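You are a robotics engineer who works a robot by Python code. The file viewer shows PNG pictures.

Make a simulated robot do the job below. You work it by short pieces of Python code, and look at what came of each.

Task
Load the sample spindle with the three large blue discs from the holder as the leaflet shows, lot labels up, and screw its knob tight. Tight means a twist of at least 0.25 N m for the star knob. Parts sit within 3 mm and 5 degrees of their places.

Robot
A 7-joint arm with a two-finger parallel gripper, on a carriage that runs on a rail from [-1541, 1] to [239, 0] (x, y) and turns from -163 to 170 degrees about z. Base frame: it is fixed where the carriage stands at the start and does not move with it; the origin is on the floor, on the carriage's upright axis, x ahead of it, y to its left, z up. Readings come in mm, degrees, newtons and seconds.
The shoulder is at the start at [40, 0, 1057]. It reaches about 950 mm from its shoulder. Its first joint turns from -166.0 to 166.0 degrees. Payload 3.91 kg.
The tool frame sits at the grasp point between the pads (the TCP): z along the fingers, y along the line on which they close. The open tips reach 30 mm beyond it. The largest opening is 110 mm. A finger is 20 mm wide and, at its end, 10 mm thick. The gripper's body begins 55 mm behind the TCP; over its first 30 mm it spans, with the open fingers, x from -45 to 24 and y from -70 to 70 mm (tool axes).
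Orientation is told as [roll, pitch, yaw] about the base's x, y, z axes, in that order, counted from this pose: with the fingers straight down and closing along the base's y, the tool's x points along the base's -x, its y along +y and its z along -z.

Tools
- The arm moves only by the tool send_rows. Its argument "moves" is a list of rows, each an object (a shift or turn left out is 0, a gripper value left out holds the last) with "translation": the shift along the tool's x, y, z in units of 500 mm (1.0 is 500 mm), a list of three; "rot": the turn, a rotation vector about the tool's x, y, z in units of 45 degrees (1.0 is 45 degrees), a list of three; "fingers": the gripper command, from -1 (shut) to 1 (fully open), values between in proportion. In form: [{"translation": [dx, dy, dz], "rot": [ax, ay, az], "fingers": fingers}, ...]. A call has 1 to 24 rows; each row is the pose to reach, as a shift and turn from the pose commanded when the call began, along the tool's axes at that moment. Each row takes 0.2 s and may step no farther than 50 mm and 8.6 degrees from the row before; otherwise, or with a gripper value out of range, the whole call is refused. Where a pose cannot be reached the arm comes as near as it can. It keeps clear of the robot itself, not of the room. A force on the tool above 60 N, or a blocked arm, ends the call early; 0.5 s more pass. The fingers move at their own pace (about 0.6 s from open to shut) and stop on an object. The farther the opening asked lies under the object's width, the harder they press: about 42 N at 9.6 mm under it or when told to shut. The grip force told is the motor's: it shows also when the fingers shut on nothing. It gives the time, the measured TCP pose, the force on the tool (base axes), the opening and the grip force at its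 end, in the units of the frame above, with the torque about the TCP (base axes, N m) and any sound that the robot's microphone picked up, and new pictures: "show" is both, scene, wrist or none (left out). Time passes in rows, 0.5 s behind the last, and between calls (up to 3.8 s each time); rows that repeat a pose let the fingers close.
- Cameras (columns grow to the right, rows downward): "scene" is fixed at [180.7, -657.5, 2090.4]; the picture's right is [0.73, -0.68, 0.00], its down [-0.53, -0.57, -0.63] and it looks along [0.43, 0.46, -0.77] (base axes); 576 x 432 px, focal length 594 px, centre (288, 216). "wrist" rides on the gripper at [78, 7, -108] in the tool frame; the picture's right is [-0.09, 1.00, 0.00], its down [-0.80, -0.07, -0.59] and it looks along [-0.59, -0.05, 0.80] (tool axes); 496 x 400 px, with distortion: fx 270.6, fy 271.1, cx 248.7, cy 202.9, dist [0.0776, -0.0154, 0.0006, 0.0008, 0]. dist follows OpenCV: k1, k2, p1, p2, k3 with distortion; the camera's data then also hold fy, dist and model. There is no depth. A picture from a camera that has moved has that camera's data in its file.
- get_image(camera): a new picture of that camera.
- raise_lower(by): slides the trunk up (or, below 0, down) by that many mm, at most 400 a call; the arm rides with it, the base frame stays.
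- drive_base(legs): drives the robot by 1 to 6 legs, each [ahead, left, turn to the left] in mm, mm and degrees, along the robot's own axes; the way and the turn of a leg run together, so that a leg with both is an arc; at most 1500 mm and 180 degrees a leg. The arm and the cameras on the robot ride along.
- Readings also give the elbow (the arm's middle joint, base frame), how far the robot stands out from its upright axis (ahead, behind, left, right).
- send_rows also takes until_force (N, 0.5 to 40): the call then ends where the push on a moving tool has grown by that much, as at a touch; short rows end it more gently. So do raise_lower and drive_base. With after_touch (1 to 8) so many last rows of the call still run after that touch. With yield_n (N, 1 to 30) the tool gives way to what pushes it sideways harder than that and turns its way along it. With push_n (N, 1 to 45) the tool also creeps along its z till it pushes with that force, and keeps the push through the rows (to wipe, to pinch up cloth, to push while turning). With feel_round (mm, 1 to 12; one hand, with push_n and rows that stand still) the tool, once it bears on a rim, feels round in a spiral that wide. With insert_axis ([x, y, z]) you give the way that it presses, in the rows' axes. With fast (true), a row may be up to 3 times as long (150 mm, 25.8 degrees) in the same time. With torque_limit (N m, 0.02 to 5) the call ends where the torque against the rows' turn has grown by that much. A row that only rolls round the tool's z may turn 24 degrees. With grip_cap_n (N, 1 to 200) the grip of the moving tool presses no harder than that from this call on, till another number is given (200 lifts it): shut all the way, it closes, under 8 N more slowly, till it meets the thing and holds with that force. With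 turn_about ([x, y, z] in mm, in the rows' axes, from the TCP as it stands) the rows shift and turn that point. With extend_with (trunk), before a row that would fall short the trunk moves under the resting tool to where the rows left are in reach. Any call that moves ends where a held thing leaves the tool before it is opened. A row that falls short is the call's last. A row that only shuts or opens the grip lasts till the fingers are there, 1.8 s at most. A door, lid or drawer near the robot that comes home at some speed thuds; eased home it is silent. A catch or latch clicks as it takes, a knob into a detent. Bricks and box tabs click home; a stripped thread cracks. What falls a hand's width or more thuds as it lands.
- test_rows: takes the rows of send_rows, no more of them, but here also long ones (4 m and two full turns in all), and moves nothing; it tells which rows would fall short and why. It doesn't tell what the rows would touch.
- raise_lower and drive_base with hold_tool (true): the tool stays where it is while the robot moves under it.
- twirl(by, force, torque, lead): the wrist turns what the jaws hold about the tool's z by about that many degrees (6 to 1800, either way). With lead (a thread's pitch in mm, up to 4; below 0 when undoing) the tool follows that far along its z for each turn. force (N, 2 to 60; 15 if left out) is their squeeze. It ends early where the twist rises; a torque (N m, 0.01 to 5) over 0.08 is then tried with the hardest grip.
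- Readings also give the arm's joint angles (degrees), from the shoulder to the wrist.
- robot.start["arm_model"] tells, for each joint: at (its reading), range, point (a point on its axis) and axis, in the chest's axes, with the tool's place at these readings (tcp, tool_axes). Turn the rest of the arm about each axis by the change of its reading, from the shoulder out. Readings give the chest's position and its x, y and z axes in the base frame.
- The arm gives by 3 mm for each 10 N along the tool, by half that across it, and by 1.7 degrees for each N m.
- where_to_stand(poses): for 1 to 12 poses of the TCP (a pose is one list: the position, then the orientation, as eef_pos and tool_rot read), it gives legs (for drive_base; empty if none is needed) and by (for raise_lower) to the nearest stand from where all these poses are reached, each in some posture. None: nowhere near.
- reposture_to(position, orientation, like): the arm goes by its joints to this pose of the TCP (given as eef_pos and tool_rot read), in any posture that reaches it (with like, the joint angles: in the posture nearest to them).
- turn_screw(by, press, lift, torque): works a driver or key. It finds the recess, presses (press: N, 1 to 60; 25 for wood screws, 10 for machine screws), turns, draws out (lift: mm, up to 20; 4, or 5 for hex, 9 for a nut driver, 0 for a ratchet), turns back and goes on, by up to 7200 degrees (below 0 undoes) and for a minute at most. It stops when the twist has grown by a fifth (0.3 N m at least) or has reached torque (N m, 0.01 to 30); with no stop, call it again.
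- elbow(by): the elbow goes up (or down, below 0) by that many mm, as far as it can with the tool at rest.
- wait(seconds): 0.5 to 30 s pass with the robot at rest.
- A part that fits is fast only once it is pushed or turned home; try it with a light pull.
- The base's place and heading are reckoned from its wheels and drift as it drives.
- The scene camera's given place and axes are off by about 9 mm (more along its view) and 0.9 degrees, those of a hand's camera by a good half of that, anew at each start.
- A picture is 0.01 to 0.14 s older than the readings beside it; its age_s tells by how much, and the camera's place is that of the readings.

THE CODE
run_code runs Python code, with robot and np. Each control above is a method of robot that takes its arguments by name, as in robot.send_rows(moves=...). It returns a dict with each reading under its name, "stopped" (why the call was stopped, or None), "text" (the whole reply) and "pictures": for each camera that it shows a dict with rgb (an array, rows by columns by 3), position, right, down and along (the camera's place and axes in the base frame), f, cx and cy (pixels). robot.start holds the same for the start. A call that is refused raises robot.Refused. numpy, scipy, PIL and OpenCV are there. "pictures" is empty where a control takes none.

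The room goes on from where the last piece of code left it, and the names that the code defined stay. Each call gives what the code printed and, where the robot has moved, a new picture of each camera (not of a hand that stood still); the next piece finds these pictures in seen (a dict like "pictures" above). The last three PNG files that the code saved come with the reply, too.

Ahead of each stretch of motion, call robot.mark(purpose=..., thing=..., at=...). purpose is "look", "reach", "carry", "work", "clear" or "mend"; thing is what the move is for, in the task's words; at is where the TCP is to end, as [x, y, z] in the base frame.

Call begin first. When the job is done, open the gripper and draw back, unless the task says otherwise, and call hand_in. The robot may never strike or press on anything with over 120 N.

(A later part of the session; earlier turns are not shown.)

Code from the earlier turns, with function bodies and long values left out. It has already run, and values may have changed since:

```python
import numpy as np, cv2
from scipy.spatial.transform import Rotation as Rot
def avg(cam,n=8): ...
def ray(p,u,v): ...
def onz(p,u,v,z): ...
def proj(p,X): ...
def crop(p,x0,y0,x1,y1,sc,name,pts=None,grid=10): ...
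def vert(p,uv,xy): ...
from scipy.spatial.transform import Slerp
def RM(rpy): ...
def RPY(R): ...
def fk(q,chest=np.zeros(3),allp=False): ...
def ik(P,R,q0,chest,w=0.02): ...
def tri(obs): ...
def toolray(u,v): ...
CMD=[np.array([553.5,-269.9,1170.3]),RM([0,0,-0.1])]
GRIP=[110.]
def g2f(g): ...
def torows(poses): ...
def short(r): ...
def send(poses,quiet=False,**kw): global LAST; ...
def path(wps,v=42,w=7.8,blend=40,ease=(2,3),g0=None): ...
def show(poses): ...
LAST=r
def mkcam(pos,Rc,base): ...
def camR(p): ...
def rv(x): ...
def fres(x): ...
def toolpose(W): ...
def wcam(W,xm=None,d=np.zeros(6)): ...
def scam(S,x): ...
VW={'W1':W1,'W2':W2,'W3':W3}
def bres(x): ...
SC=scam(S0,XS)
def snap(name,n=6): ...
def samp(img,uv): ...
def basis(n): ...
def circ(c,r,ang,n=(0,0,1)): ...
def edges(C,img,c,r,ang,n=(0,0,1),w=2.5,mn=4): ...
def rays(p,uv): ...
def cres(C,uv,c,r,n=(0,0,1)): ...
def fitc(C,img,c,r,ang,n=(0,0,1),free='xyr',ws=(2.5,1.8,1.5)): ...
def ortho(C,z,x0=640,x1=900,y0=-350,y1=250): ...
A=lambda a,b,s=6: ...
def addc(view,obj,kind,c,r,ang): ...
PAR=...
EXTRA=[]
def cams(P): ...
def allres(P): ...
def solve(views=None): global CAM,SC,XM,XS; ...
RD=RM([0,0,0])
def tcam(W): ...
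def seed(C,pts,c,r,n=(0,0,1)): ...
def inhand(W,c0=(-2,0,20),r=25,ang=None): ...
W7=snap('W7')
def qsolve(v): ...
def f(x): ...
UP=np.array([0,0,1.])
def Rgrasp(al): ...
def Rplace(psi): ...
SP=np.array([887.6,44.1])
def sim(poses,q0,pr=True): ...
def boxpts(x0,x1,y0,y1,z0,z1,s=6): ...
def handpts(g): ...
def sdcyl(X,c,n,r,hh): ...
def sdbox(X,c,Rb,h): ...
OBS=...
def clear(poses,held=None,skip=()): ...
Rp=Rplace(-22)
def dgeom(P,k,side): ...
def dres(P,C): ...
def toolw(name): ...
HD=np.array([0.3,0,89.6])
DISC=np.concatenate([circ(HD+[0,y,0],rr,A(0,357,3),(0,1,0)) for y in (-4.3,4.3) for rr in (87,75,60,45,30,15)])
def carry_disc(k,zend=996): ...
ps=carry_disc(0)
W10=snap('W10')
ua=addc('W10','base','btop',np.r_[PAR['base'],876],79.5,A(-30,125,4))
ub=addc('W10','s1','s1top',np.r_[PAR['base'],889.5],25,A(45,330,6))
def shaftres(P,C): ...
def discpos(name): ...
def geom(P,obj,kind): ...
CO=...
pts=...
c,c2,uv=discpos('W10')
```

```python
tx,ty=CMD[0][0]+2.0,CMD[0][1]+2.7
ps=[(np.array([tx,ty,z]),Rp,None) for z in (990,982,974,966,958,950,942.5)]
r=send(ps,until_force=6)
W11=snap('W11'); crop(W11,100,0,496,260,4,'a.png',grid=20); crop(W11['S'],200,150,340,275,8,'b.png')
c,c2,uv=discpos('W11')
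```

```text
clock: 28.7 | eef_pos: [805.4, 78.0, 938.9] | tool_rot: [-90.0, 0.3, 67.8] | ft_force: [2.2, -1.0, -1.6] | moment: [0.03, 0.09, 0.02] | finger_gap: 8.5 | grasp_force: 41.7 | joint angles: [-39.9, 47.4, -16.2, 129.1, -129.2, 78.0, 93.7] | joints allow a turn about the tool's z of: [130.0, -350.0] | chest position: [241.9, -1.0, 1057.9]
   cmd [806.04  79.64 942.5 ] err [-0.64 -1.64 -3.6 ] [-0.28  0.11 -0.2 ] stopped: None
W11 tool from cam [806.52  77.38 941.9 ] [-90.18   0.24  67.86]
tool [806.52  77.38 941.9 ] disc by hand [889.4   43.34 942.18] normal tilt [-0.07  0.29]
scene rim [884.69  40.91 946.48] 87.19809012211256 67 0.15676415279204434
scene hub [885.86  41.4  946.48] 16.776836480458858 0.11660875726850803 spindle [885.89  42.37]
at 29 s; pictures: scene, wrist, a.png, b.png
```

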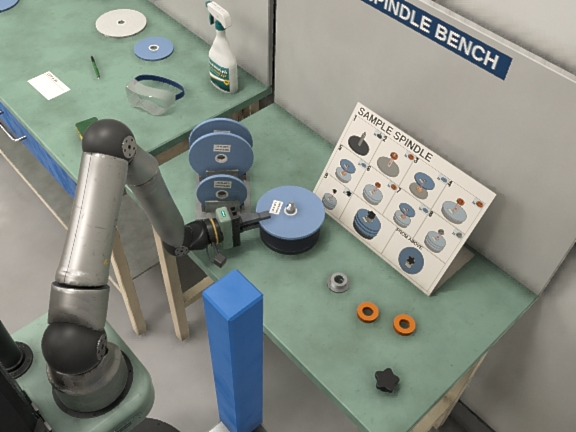

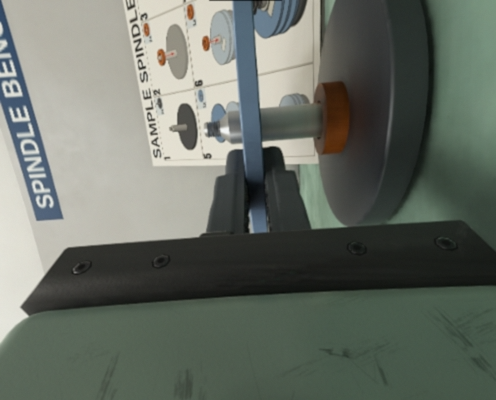

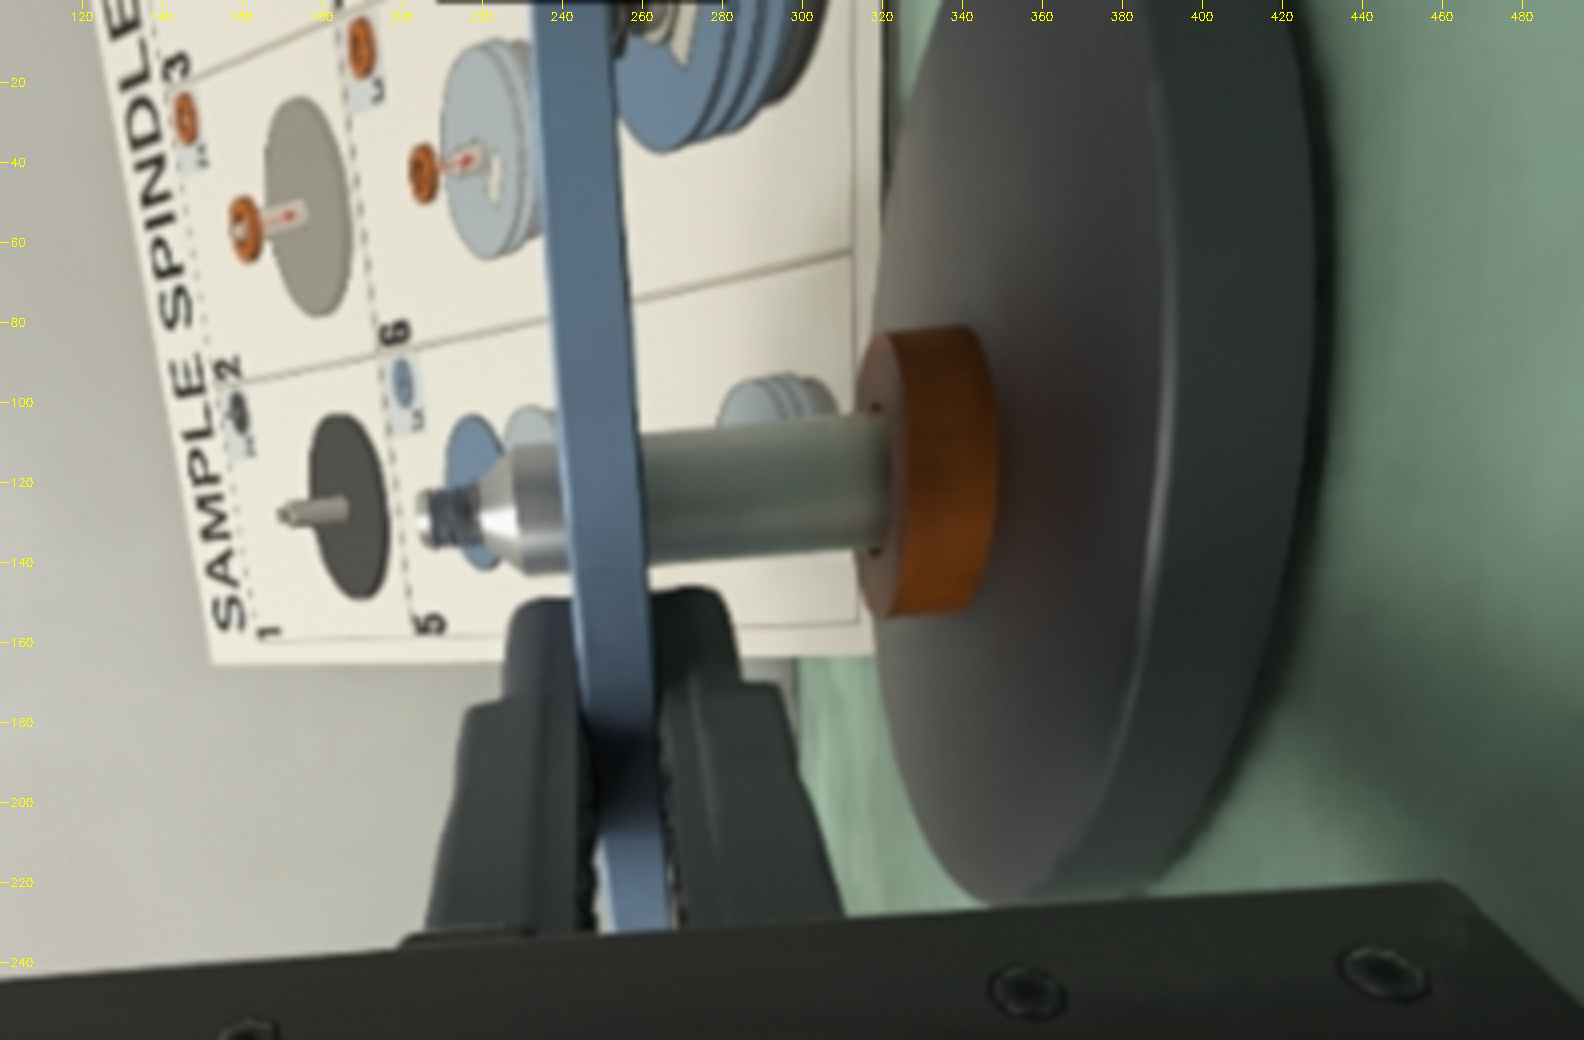

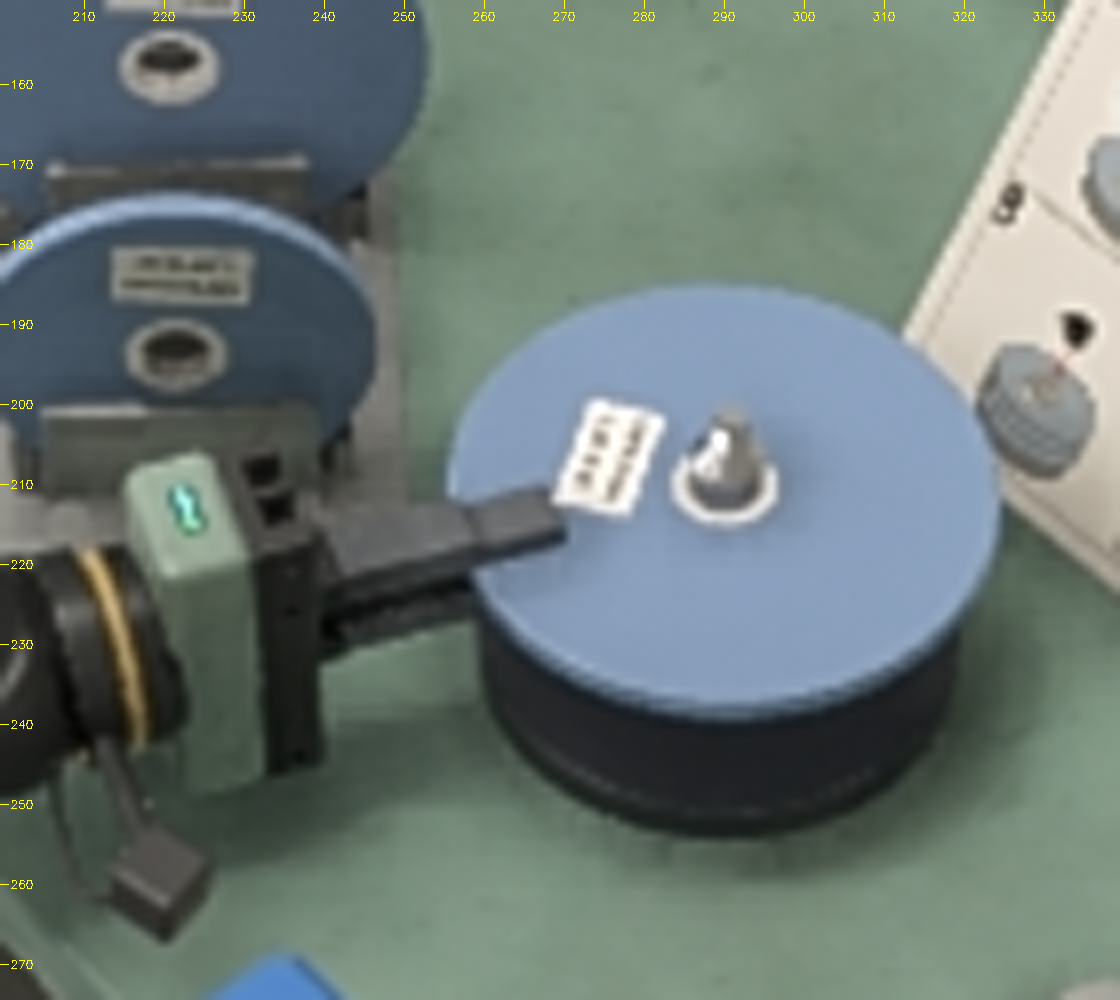

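```python
def tooly(W,uv,z=89):
    TC=tcam(W); d=ray(TC,*uv); return TC['position']+d*(z-TC['position'][2])/d[2]
ys=tooly(W11,(319.3,118.5)); print(ys,tooly(W11,(229.5,127)),tooly(W11,(204,129)))
g=2*ys[1]+0.5; print(g); assert 92<g<102
P0=CMD[0].copy()
r=send([(P0,Rp,x) for x in (30,55,78,g)])
W12=snap('W12'); crop(W12,100,0,496,260,4,'a.png',grid=20); crop(W12['S'],200,150,340,275,8,'b.png')
```

```text
[ 0.2 49.2 89. ] [  0.15 -17.93  89.  ] [  0.29 -37.45  89.  ]
98.9054017562388
clock: 29.8 | eef_pos: [805.4, 77.2, 941.0] | tool_rot: [-89.8, 0.4, 67.9] | ft_force: [0.5, -0.1, -0.4] | mean force: [0.58, -0.33, -1.26] | moment: [0.0, 0.03, -0.01] | finger_gap: 99.0 | grasp_force: 0.1 | joint angles: [-39.9, 47.2, -16.1, 129.1, -129.1, 77.7, 93.5] | joints allow a turn about the tool's z of: [130.0, -350.0] | chest position: [241.6, -0.9, 1058.0]
   cmd [806.04  79.64 942.5 ] err [-0.64 -2.44 -1.5 ] [-0.3   0.34 -0.1 ] stopped: None
W12 tool from cam [805.7   77.97 940.97] [-89.88   0.15  67.78]
at 30 s; pictures: scene, wrist, a.png, b.png
```

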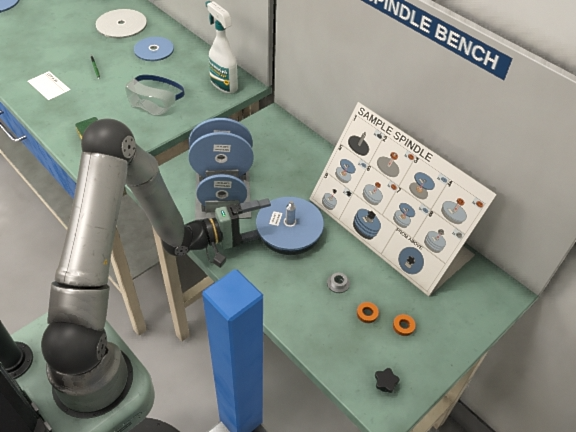

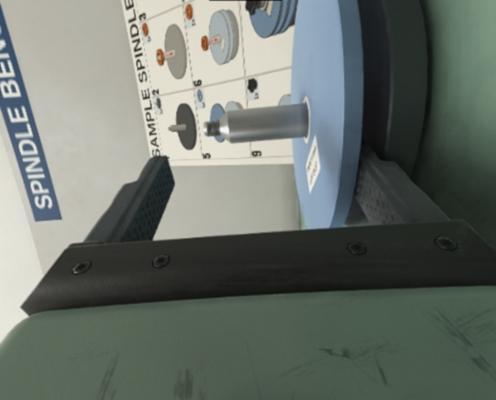

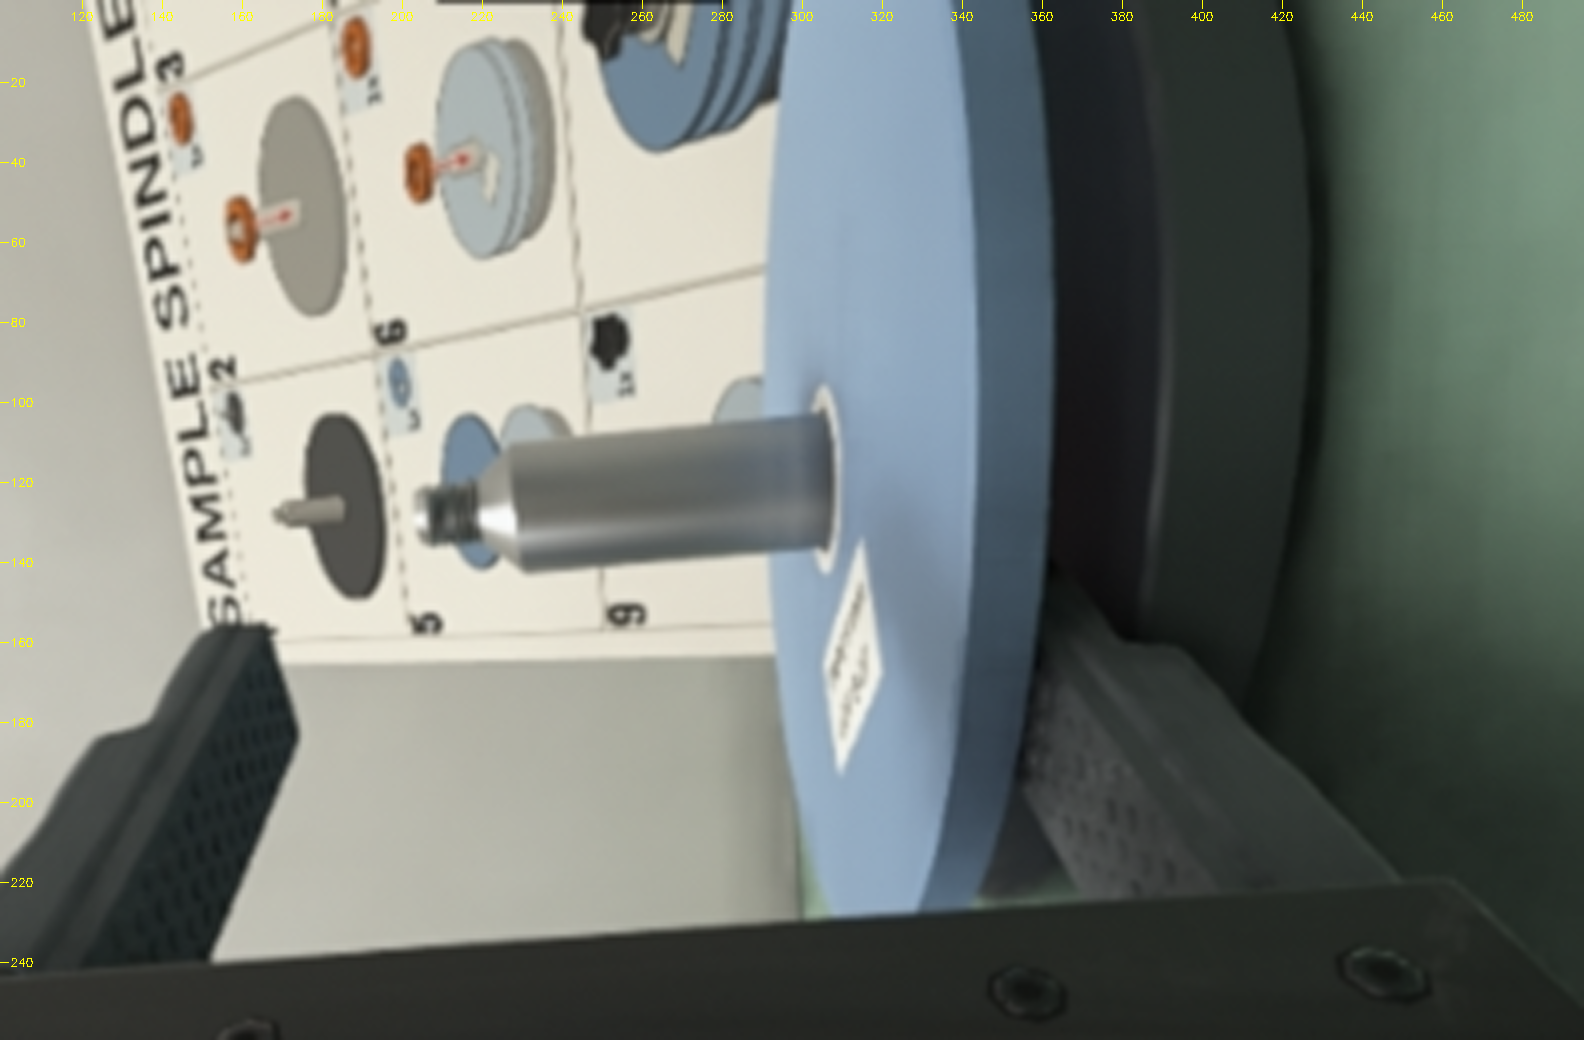

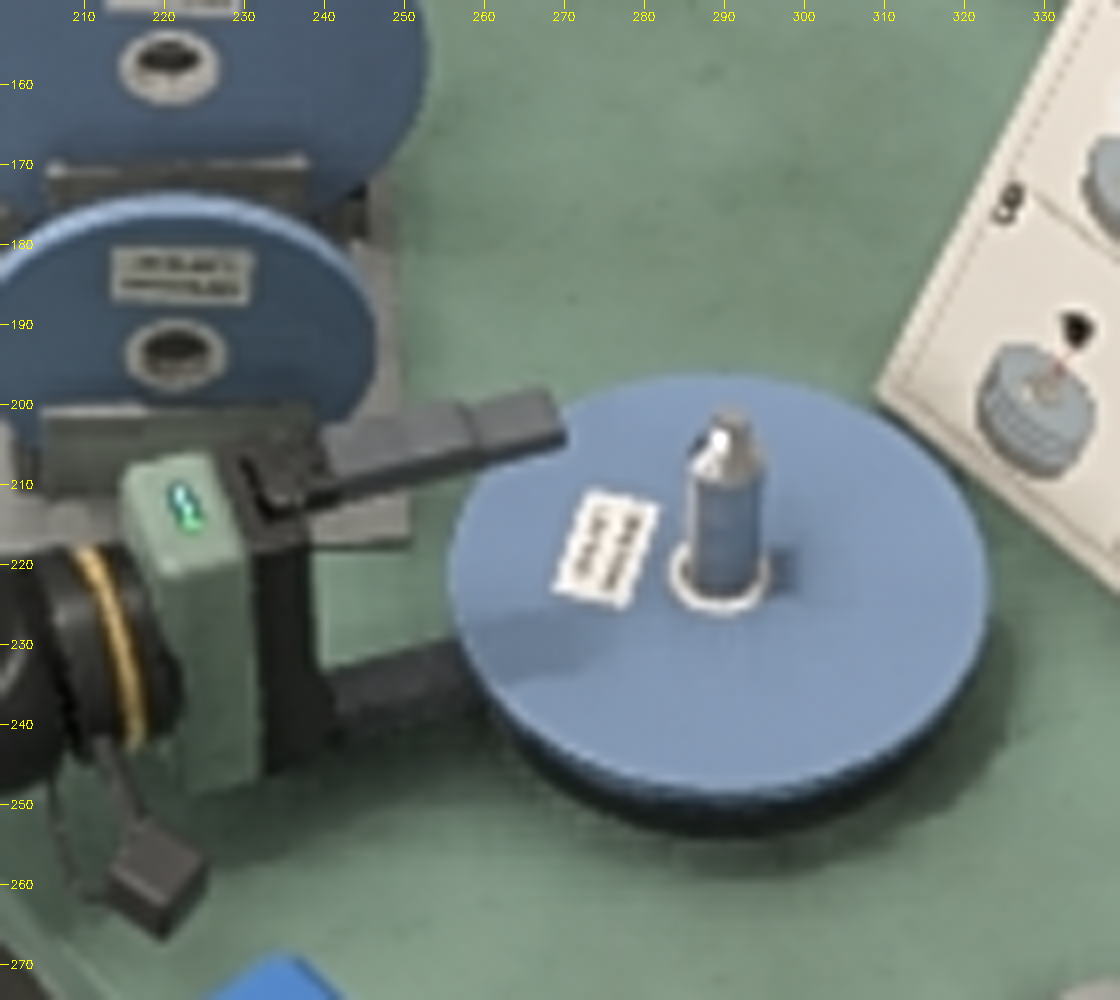

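```python
OBS.pop('d0'); OBS['stack']=lambda X:sdcyl(X,np.r_[SP-[1.7,1.7],881],UP,87.3,20); OBS['table']=lambda X:X[:,2]-861.3
for nm,rr,hh in (('sp2',25,7),('sp3',25,7),('col',28,10),('knob',27,14)):
    OBS[nm]=(lambda c,rr,hh:lambda X:sdcyl(X,np.r_[c,861+hh],UP,rr,hh))(PAR[nm][:2].copy(),rr,hh)
def leave_to(target,gap=70,R1=RD,sink=1.2):
    P0=CMD[0].copy()-UP*sink; z=Rp[:,2]; sl=Slerp([0,1],Rot.from_matrix([Rp,R1])); T=np.array(target,float)
    a=P0-z*52
    save=CMD[0].copy(); CMD[0]=P0
    ps=path([(a,Rp,GRIP[0]),(a+[0,-25,60],sl(0.22).as_matrix(),GRIP[0]),(np.r_[(a+(T-a)*0.5)[:2]-[30,0],1020],sl(0.72).as_matrix(),gap),(T+UP*30-[5,-20,0],sl(.98).as_matrix(),gap),(T,R1,gap)],v=44,w=8,blend=20,ease=(3,3))
    CMD[0]=save; return ps
T=np.r_[PAR['sp2']+[2,1],950]
ps=leave_to(T); show(ps); c=clear(ps,skip=('stack',)); print([round(OBS['stack'](handpts(g)@R.T+P).min()) for P,R,g in ps]); q=sim(ps,LAST['joint angles']); print(robot.test_rows(moves=torows(ps))['text'])
```

```text
[796.  84. 941.] [-90.   0.  68.] 98.9054017562388 11.0 0.0
[776.  92. 941.] [-90.  -0.  68.] 98.9054017562388 21.8 0.0
[759.  96. 948.] [-88.  -1.  67.] 98.9054017562388 18.8 2.6
[758.  88. 968.] [-82.  -5.  63.] 98.9054017562388 21.2 7.8
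[758.  80. 988.] [-76.  -8.  58.] 98.9054017562388 21.7 7.9
[ 759.   67. 1002.] [-69. -10.  53.] 97.57562010132033 19.5 7.9
[ 762.   44. 1005.] [-63. -12.  48.] 93.33147263643032 23.1 7.9
[ 764.   21. 1008.] [-56. -14.  42.] 89.08732517154031 23.3 7.9
[ 767.   -2. 1010.] [-49. -14.  37.] 84.84317770665032 23.3 7.9
[ 770.  -25. 1013.] [-41. -14.  31.] 80.59903024176032 23.3 7.9
[ 773.  -48. 1016.] [-34. -14.  26.] 76.35488277687031 23.3 7.9
[ 776.  -71. 1019.] [-27. -12.  20.] 72.11073531198032 23.3 7.9
[ 786. -102. 1015.] [-21. -11.  15.] 70.0 32.8 7.3
[ 804. -140. 1006.] [-15.  -8.  11.] 70.0 43.7 6.7
[ 822. -179.  996.] [-10.  -6.   7.] 70.0 43.7 6.7
[ 840. -218.  986.] [-5. -3.  3.] 70.0 43.7 6.7
[ 851. -244.  975.] [-2. -1.  1.] 70.0 31.1 4.4
[ 855. -258.  959.] [-0. -0.  0.] 70.0 21.0 1.7
[ 857. -264.  950.] [0. 0. 0.] 70.0 10.9 0.6
clearances {('hand', 'table'): (10.0, 0), ('hand', 'shaft'): (50.5, 0), ('hand', 'small'): (51.7, 0), ('hand', 'holder'): (43.2, 0), ('hand', 'sp2'): (45.9, 18), ('hand', 'col'): (50.4, 18), ('hand', 'sp3'): (49.2, 18)}
[-18, 3, 23, 26, 36, 47, 49, 53, 58, 66, 74, 84, 91, 100, 118, 143, 162, 170, 173]
[796.  84. 941.] [ -41.   47.  -15.  130. -128.   79.   94.] 0.0 [ 517.  189. 1291.]
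[776.  92. 941.] [ -43.   46.  -14.  133. -126.   80.   94.] 0.0 [ 509.  195. 1294.]
[759.  96. 948.] [ -44.   43.  -13.  135. -123.   79.   94.] 0.0 [ 496.  192. 1309.]
[758.  88. 968.] [ -42.   36.  -12.  135. -119.   72.   90.] 0.0 [ 475.  164. 1342.]
[758.  80. 988.] [ -41.   29.  -11.  135. -114.   64.   85.] 0.0 [ 452.  136. 1371.]
[ 759.   67. 1002.] [ -38.   24.  -11.  134. -108.   57.   80.] 0.0 [ 434.  111. 1390.]
[ 762.   44. 1005.] [ -35.   21.  -12.  133. -103.   49.   75.] 0.0 [ 424.   91. 1400.]
[ 764.   21. 1008.] [-32.  18. -13. 131. -96.  42.  69.] 0.0 [ 417.   73. 1407.]
[ 767.   -2. 1010.] [-27.  16. -13. 129. -86.  36.  59.] 0.0 [ 411.   57. 1412.]
[ 770.  -25. 1013.] [-22.  15. -12. 126. -72.  32.  46.] 0.0 [ 410.   42. 1415.]
[ 773.  -48. 1016.] [-14.  15.  -9. 122. -56.  31.  30.] 0.0 [ 412.   25. 1416.]
[ 776.  -71. 1019.] [ -5.  15.  -5. 118. -40.  33.  15.] 0.0 [ 418.    8. 1414.]
[ 786. -102. 1015.] [  4.  18.  -1. 112. -28.  36.   2.] 0.0 [ 435.  -12. 1407.]
[ 804. -140. 1006.] [ 12.  23.   2. 105. -19.  40.  -7.] 0.0 [ 462.  -38. 1392.]
[ 822. -179.  996.] [ 19.  29.   4.  96. -12.  46. -14.] 0.0 [ 489.  -68. 1371.]
[ 840. -218.  986.] [ 24.  36.   5.  85.  -8.  54. -19.] 0.0 [ 515. -100. 1343.]
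[ 851. -244.  975.] [ 26.  41.   6.  77.  -6.  60. -20.] 0.0 [ 534. -122. 1318.]
[ 855. -258.  959.] [ 28.  44.   6.  74.  -5.  61. -21.] 0.0 [ 543. -133. 1303.]
[ 857. -264.  950.] [ 28.  46.   6.  73.  -5.  61. -22.] 0.0 [ 548. -138. 1295.]
every row is in reach
at 30 s; pictures: scene, wrist
```

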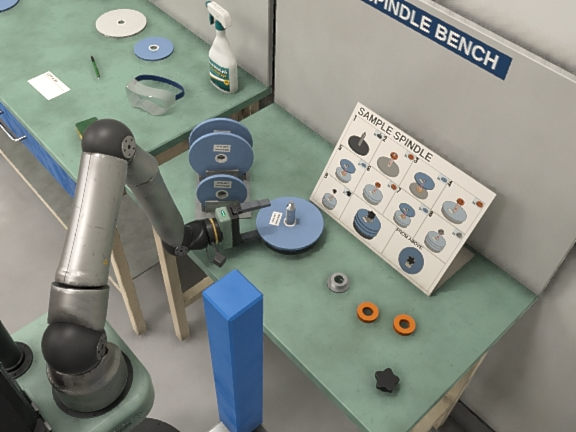

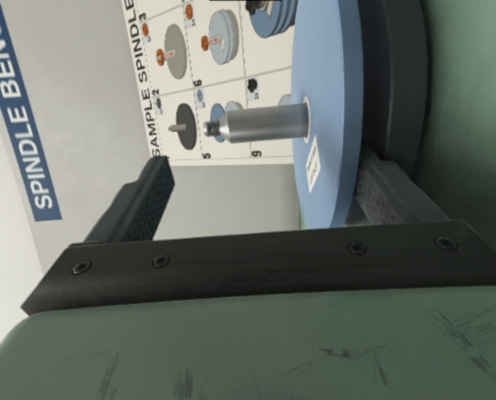

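```python
robot.mark(purpose="reach",thing="second orange spacer",at=[857,-264,893])
r=send(ps)
W13=snap('W13'); crop(W13,0,0,496,260,3,'a.png',grid=20); crop(W13['S'],230,170,430,370,6,'b.png')
def spacer_in_tool(W,guess):
    P,R=toolpose(W); c0=R.T@(np.array(guess)-P)
    im=W['rgb'].astype(int); m=((im[...,0]-im[...,2])>70).astype(np.uint8); n,lab,st,cen=cv2.connectedComponentsWithStats(m)
    uv=proj(tcam(W),c0+[0,0,5])[0]; k=1+np.argmin([np.linalg.norm(cen[i]-uv)+(1e3 if st[i,4]<200 else 0) for i in range(1,n)])
    d=ray(tcam(W),*cen[k]); o=tcam(W)['position']; c1=o+d*(c0[2]+5-o[2])/d[2]-[0,0,5]
    c,r_,uv,e=fitc(tcam(W),W['rgb'],c1,25,A(0,354),free='xyz',ws=(3,2,1.5)); print('guess',c0,'blob',c1,'fit',c,len(uv),round(e,2)); return c,uv
c,uv=spacer_in_tool(W13,np.r_[PAR['sp2'],875]); crop(W13,190,70,320,190,8,'c.png',pts=uv)
```

```text
clock: 34.0 | eef_pos: [852.5, -265.2, 949.2] | tool_rot: [-0.3, 0.1, -0.4] | ft_force: [-0.9, 0.4, 0.4] | moment: [-0.02, 0.0, 0.01] | finger_gap: 68.9 | grasp_force: 0.0 | joint angles: [25.8, 45.6, 2.0, 73.6, -2.0, 60.7, -23.3] | joints allow a turn about the tool's z of: [220.0, -170.0] | chest position: [241.6, -0.9, 1057.9]
   cmd [ 856.74 -263.71  950.  ] err [-4.24 -1.49 -0.8 ] [-0.3  0.1 -0.4] stopped: None
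W13 tool from cam [ 854.11 -266.51  951.02] [-0.26  0.08 -0.23]
guess [-0.73  2.16 76.01] blob [ 1.37  2.15 76.01] fit [-0.62  1.84 76.7 ] 58 0.12
at 34 s; pictures: scene, wrist, a.png, b.png, c.png
```

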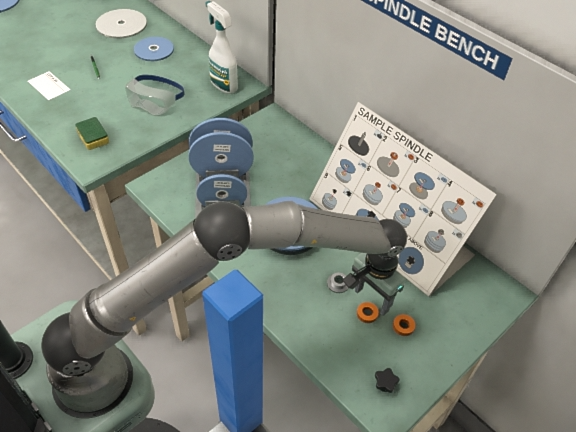

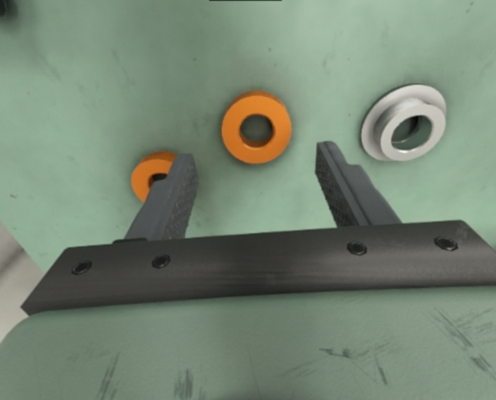

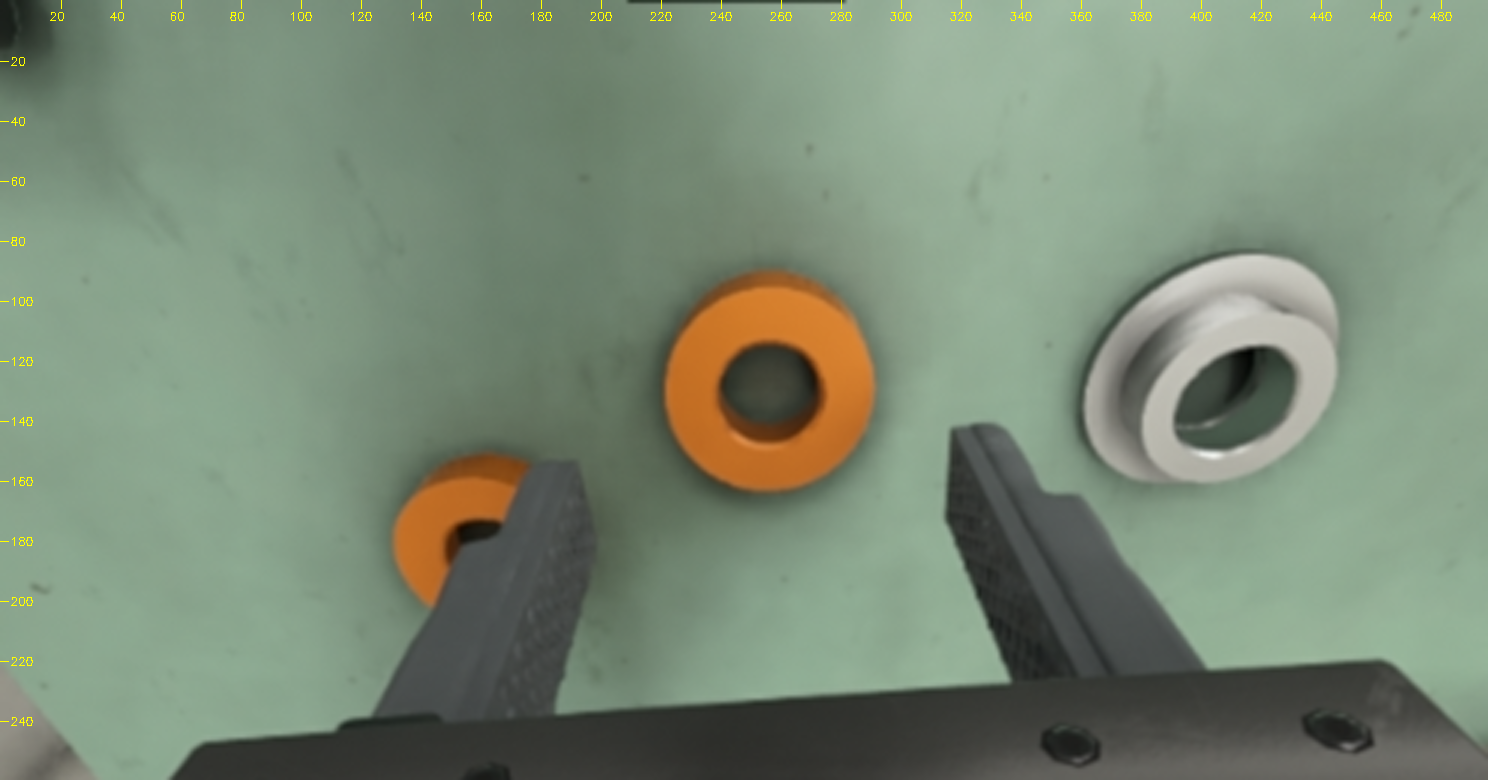

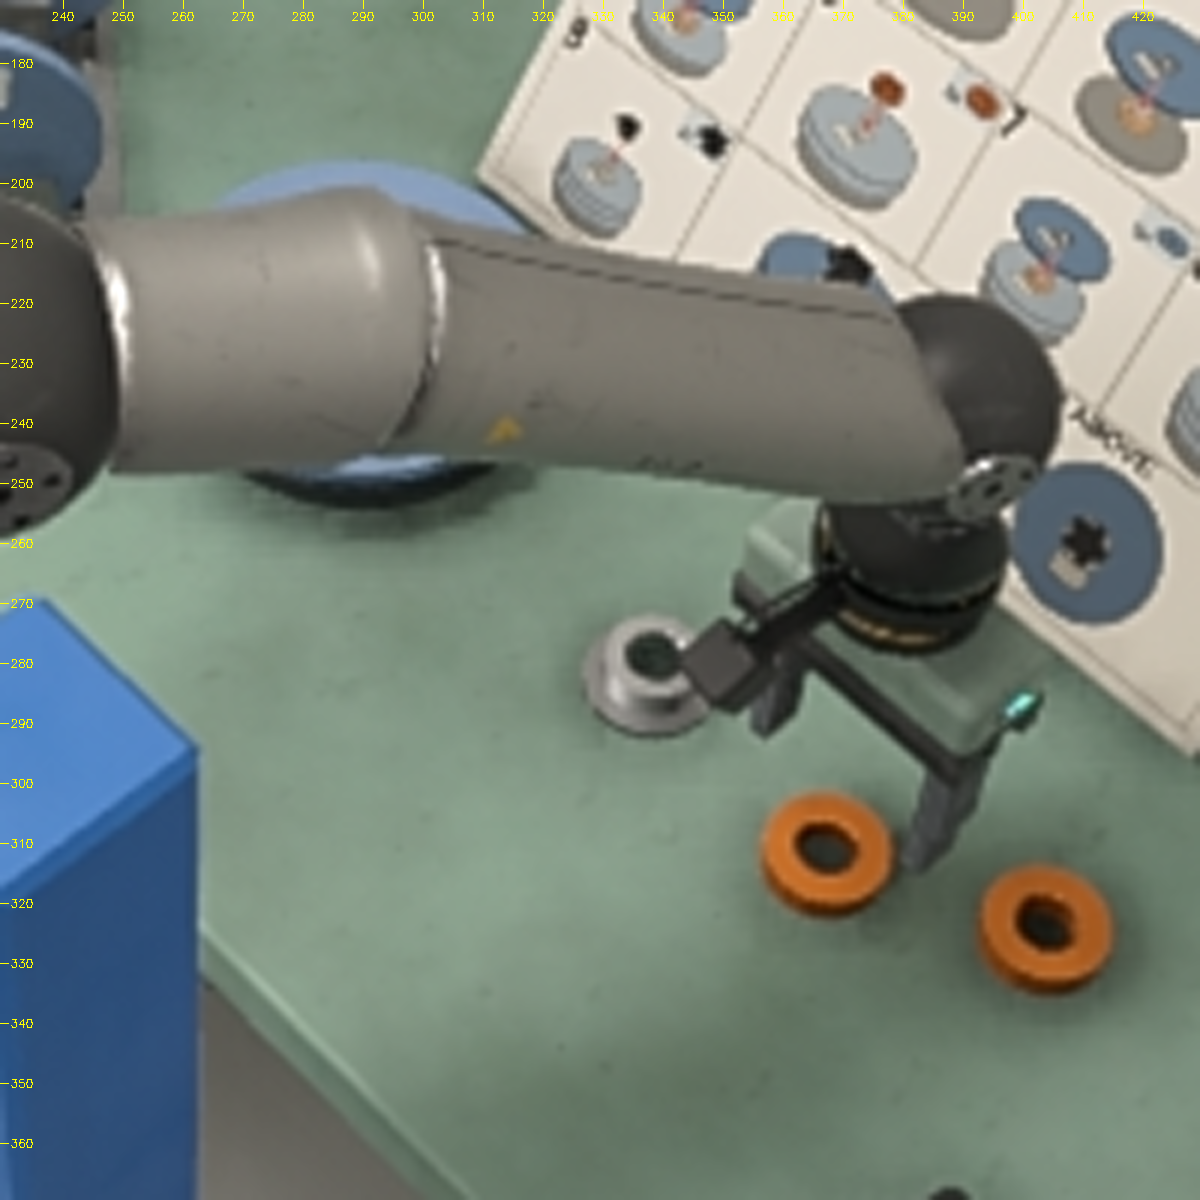

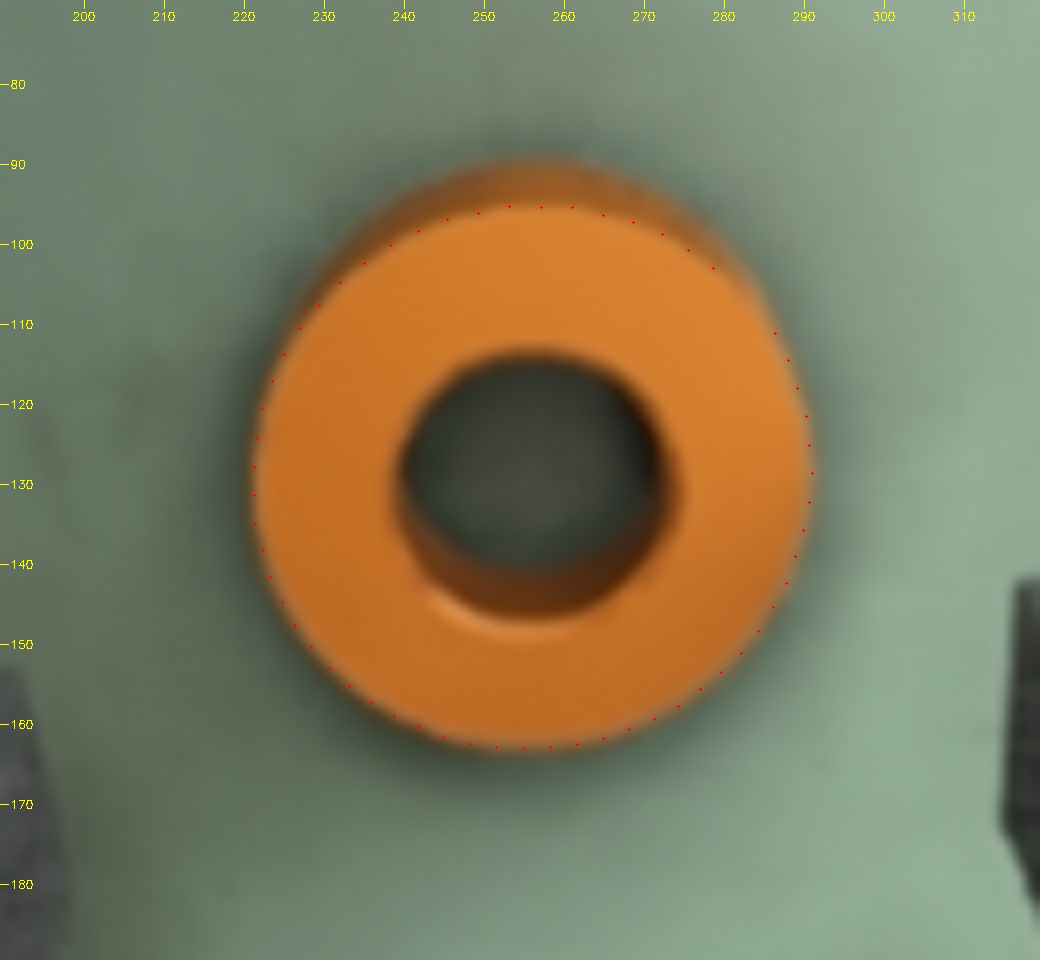

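```python
h7,_=inhand(W7,[-4.3,0,19.5]); SPC=W7['cmd'][0][:2]+(RD@h7)[:2]+[0,0.8]; print('spindle in cmd',SPC)
G=CMD[0]+RD@(c-[0,-0.3,19]); print(G)
ps=path([(G+UP*25,RD,None),(G,RD,None)],v=24,blend=10,ease=(1,2))+[(G,RD,42)]
r=send(ps); W14=snap('W14',3); h,uv=inhand(W14,[0,-0.3,19])
assert 47<r['finger_gap']<51 and len(uv)>40 and not r['stopped']
xy=SPC-(RD@h)[:2]
robot.mark(purpose="carry",thing="second orange spacer",at=[round(xy[0]),round(xy[1]),936])
ps=path([(G+[0,5,70],RD,None),(np.r_[xy[0]-8,xy[1]-90,1028],RD,None),(np.r_[xy,1022],RD,None)],v=44,blend=35,ease=(2,3))
RING=np.concatenate([circ(h+[0,0,z],rr,A(0,350,10)) for z in (0,14) for rr in (25,19,13)])
cl=clear(ps,RING,skip=('table','sp2')); assert min(v[0] for v in cl.values())>8
r=send(ps); W15=snap('W15'); h,uv=inhand(W15,h)
def shaft_in_tool(W,z,r=87.1,ang=np.r_[A(55,125,3),A(235,305,3)]):
    P,R=toolpose(W); c0=R.T@(np.r_[PAR['base'],z]-P); c,_,uv,e=fitc(tcam(W),W['rgb'],c0,r,ang,free='xyz',ws=(4,2,1.5)); print('disc in tool',c0,c,len(uv),round(e,2)); return c,uv
c2,uv2=shaft_in_tool(W15,900)
crop(W15,100,0,410,250,5,'a.png',pts=np.r_[uv,uv2])
```

```text
in hand [-4.07  0.06 19.31] 39 0.22
spindle in cmd [887.57  43.96]
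[ 857.35 -261.57  892.3 ]
clock: 35.9 | eef_pos: [855.2, -263.3, 892.0] | tool_rot: [-0.4, 0.0, -0.4] | ft_force: [-0.3, 1.1, 0.7] | moment: [0.0, 0.0, 0.02] | finger_gap: 47.8 | grasp_force: 25.1 | joint angles: [25.5, 49.7, 1.8, 75.6, -2.2, 54.6, -22.9] | joints allow a turn about the tool's z of: [230.0, -180.0] | chest position: [241.7, -0.9, 1057.9]
   cmd [ 857.35 -261.57  892.3 ] err [-2.15 -1.73 -0.3 ] [-0.4  0.  -0.4] stopped: None
W14 tool from cam [ 855.48 -262.    893.9 ] [-0.27  0.1  -0.29]
in hand [ 0.29  0.03 20.22] 50 0.18
clearances {('hand', 'sp3'): (32.0, 0), ('hand', 'col'): (38.0, 0), ('held', 'sp3'): (40.9, 0), ('held', 'col'): (48.2, 1), ('hand', 'shaft'): (16.6, 11), ('held', 'shaft'): (11.8, 11)}
clock: 38.8 | eef_pos: [885.5, 42.0, 1020.2] | tool_rot: [-0.4, 0.0, -0.4] | ft_force: [0.3, -0.1, -0.3] | moment: [0.01, 0.02, 0.04] | finger_gap: 47.7 | grasp_force: 24.6 | joint angles: [-1.8, 37.6, 4.0, 76.2, -3.1, 66.4, 6.3] | joints allow a turn about the tool's z of: [200.0, -200.0] | chest position: [241.6, -0.9, 1057.9]
   cmd [ 887.86   43.93 1022.  ] err [-2.36 -1.93 -1.8 ] [-0.4  0.  -0.4] stopped: None
W15 tool from cam [ 885.51   42.22 1022.05] [-0.48  0.08 -0.28]
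in hand [-0.    0.04 20.92] 47 0.21
disc in tool [ -0.56   1.17 122.05] [  0.48   2.19 121.59] 48 0.13
at 39 s; pictures: scene, wrist, a.png
```

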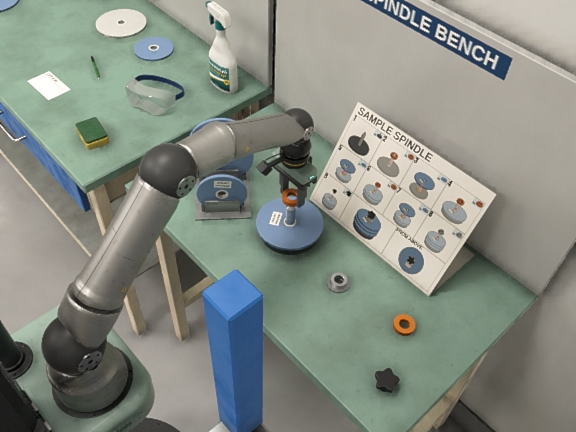

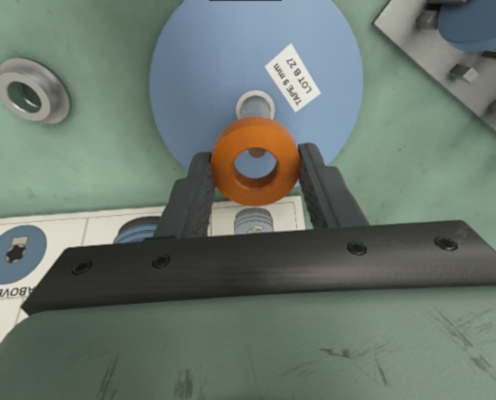

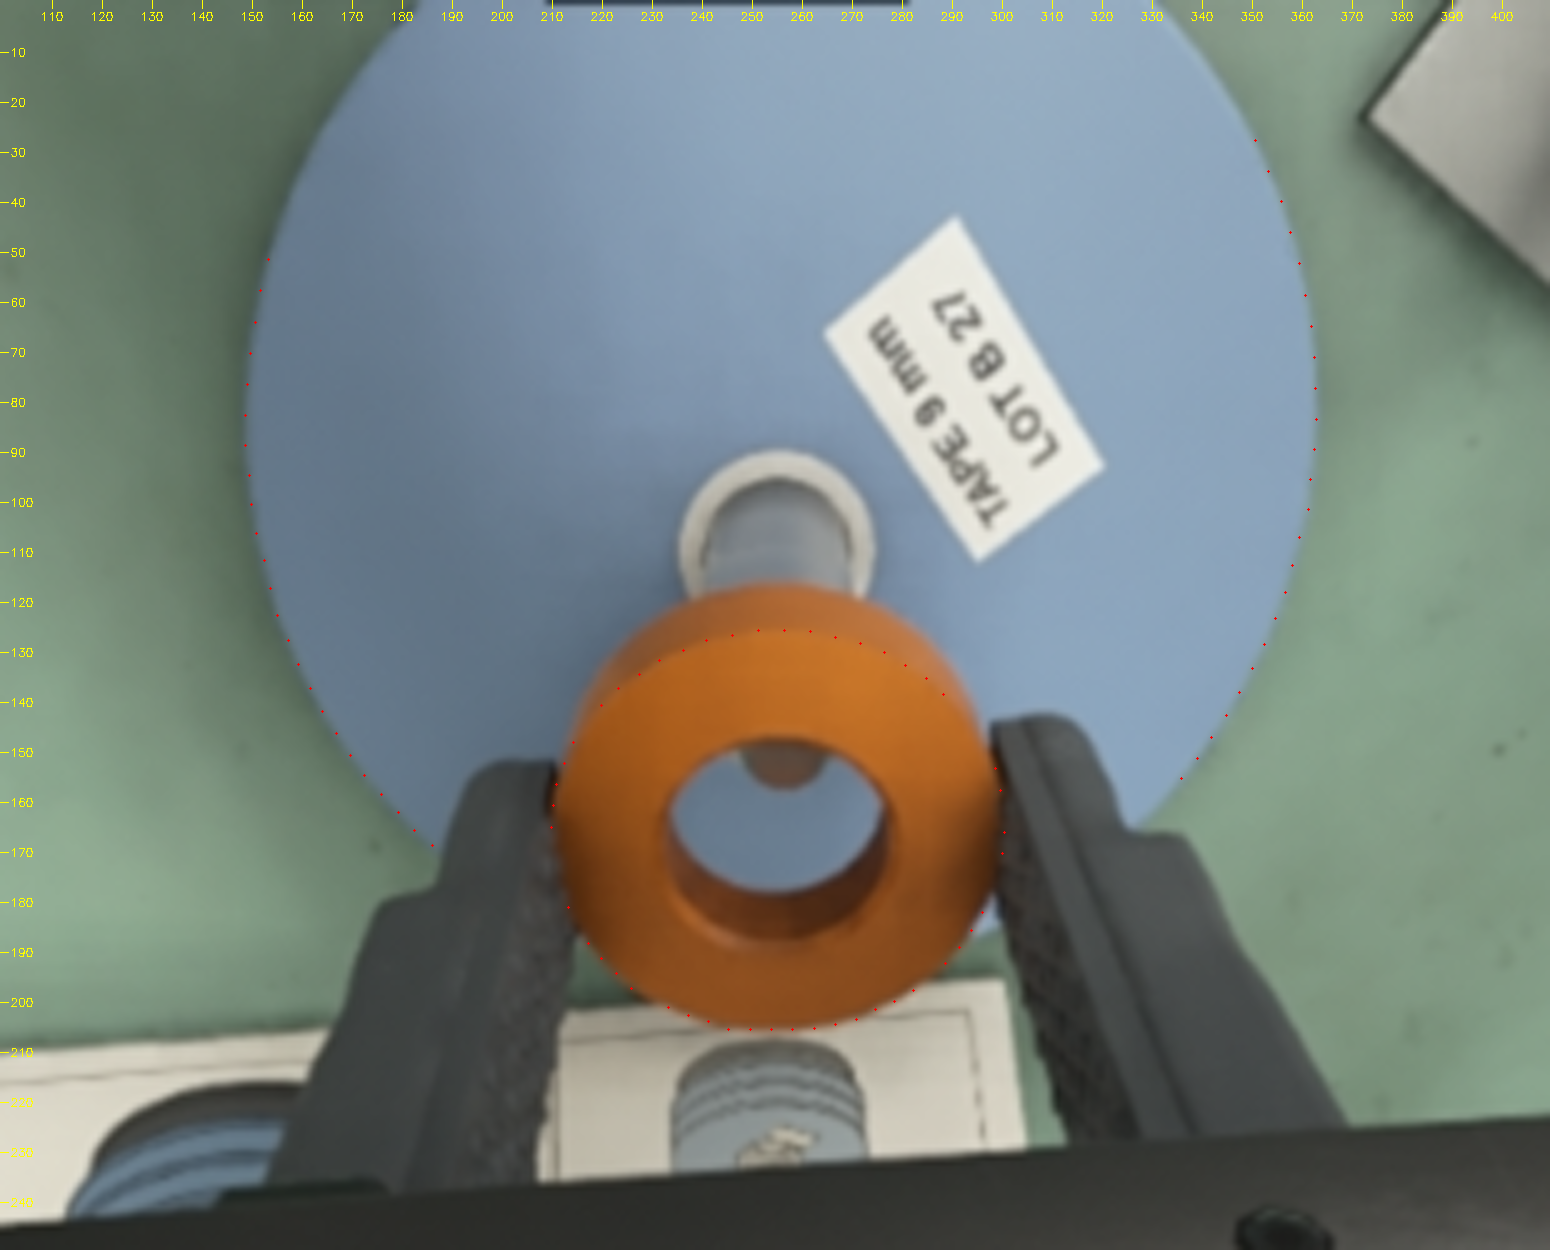

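```python
tx,ty=CMD[0][0],CMD[0][1]+0.5
ps=[(np.array([tx,ty,z]),RD,None) for z in (1012,1002,992,982,972,962,952,942,935.5)]
r=send(ps,until_force=6)
W16=snap('W16'); crop(W16,100,0,410,250,4,'a.png'); h,_=inhand(W16,h)
c2,uv2=shaft_in_tool(W16,900,ang=np.r_[A(50,95,3),A(265,310,3)])
```

```text
clock: 42.6 | eef_pos: [886.3, 42.6, 934.0] | tool_rot: [-0.4, 0.1, -0.4] | ft_force: [0.0, 0.6, -0.3] | moment: [-0.03, -0.01, -0.02] | finger_gap: 47.7 | grasp_force: 24.7 | joint angles: [-2.0, 43.2, 3.6, 81.0, -3.4, 56.0, 6.7] | joints allow a turn about the tool's z of: [200.0, -210.0] | chest position: [241.7, -0.9, 1057.9]
   cmd [887.86  44.43 935.5 ] err [-1.56 -1.83 -1.5 ] [-0.4  0.1 -0.4] stopped: None
W16 tool from cam [885.77  42.24 935.25] [-0.4   0.15 -0.38]
in hand [ 0.21  0.02 20.45] 40 0.25
disc in tool [-0.21  0.38 35.25] [ 0.67  1.17 34.74] 28 0.21
at 43 s; pictures: scene, wrist, a.png
```

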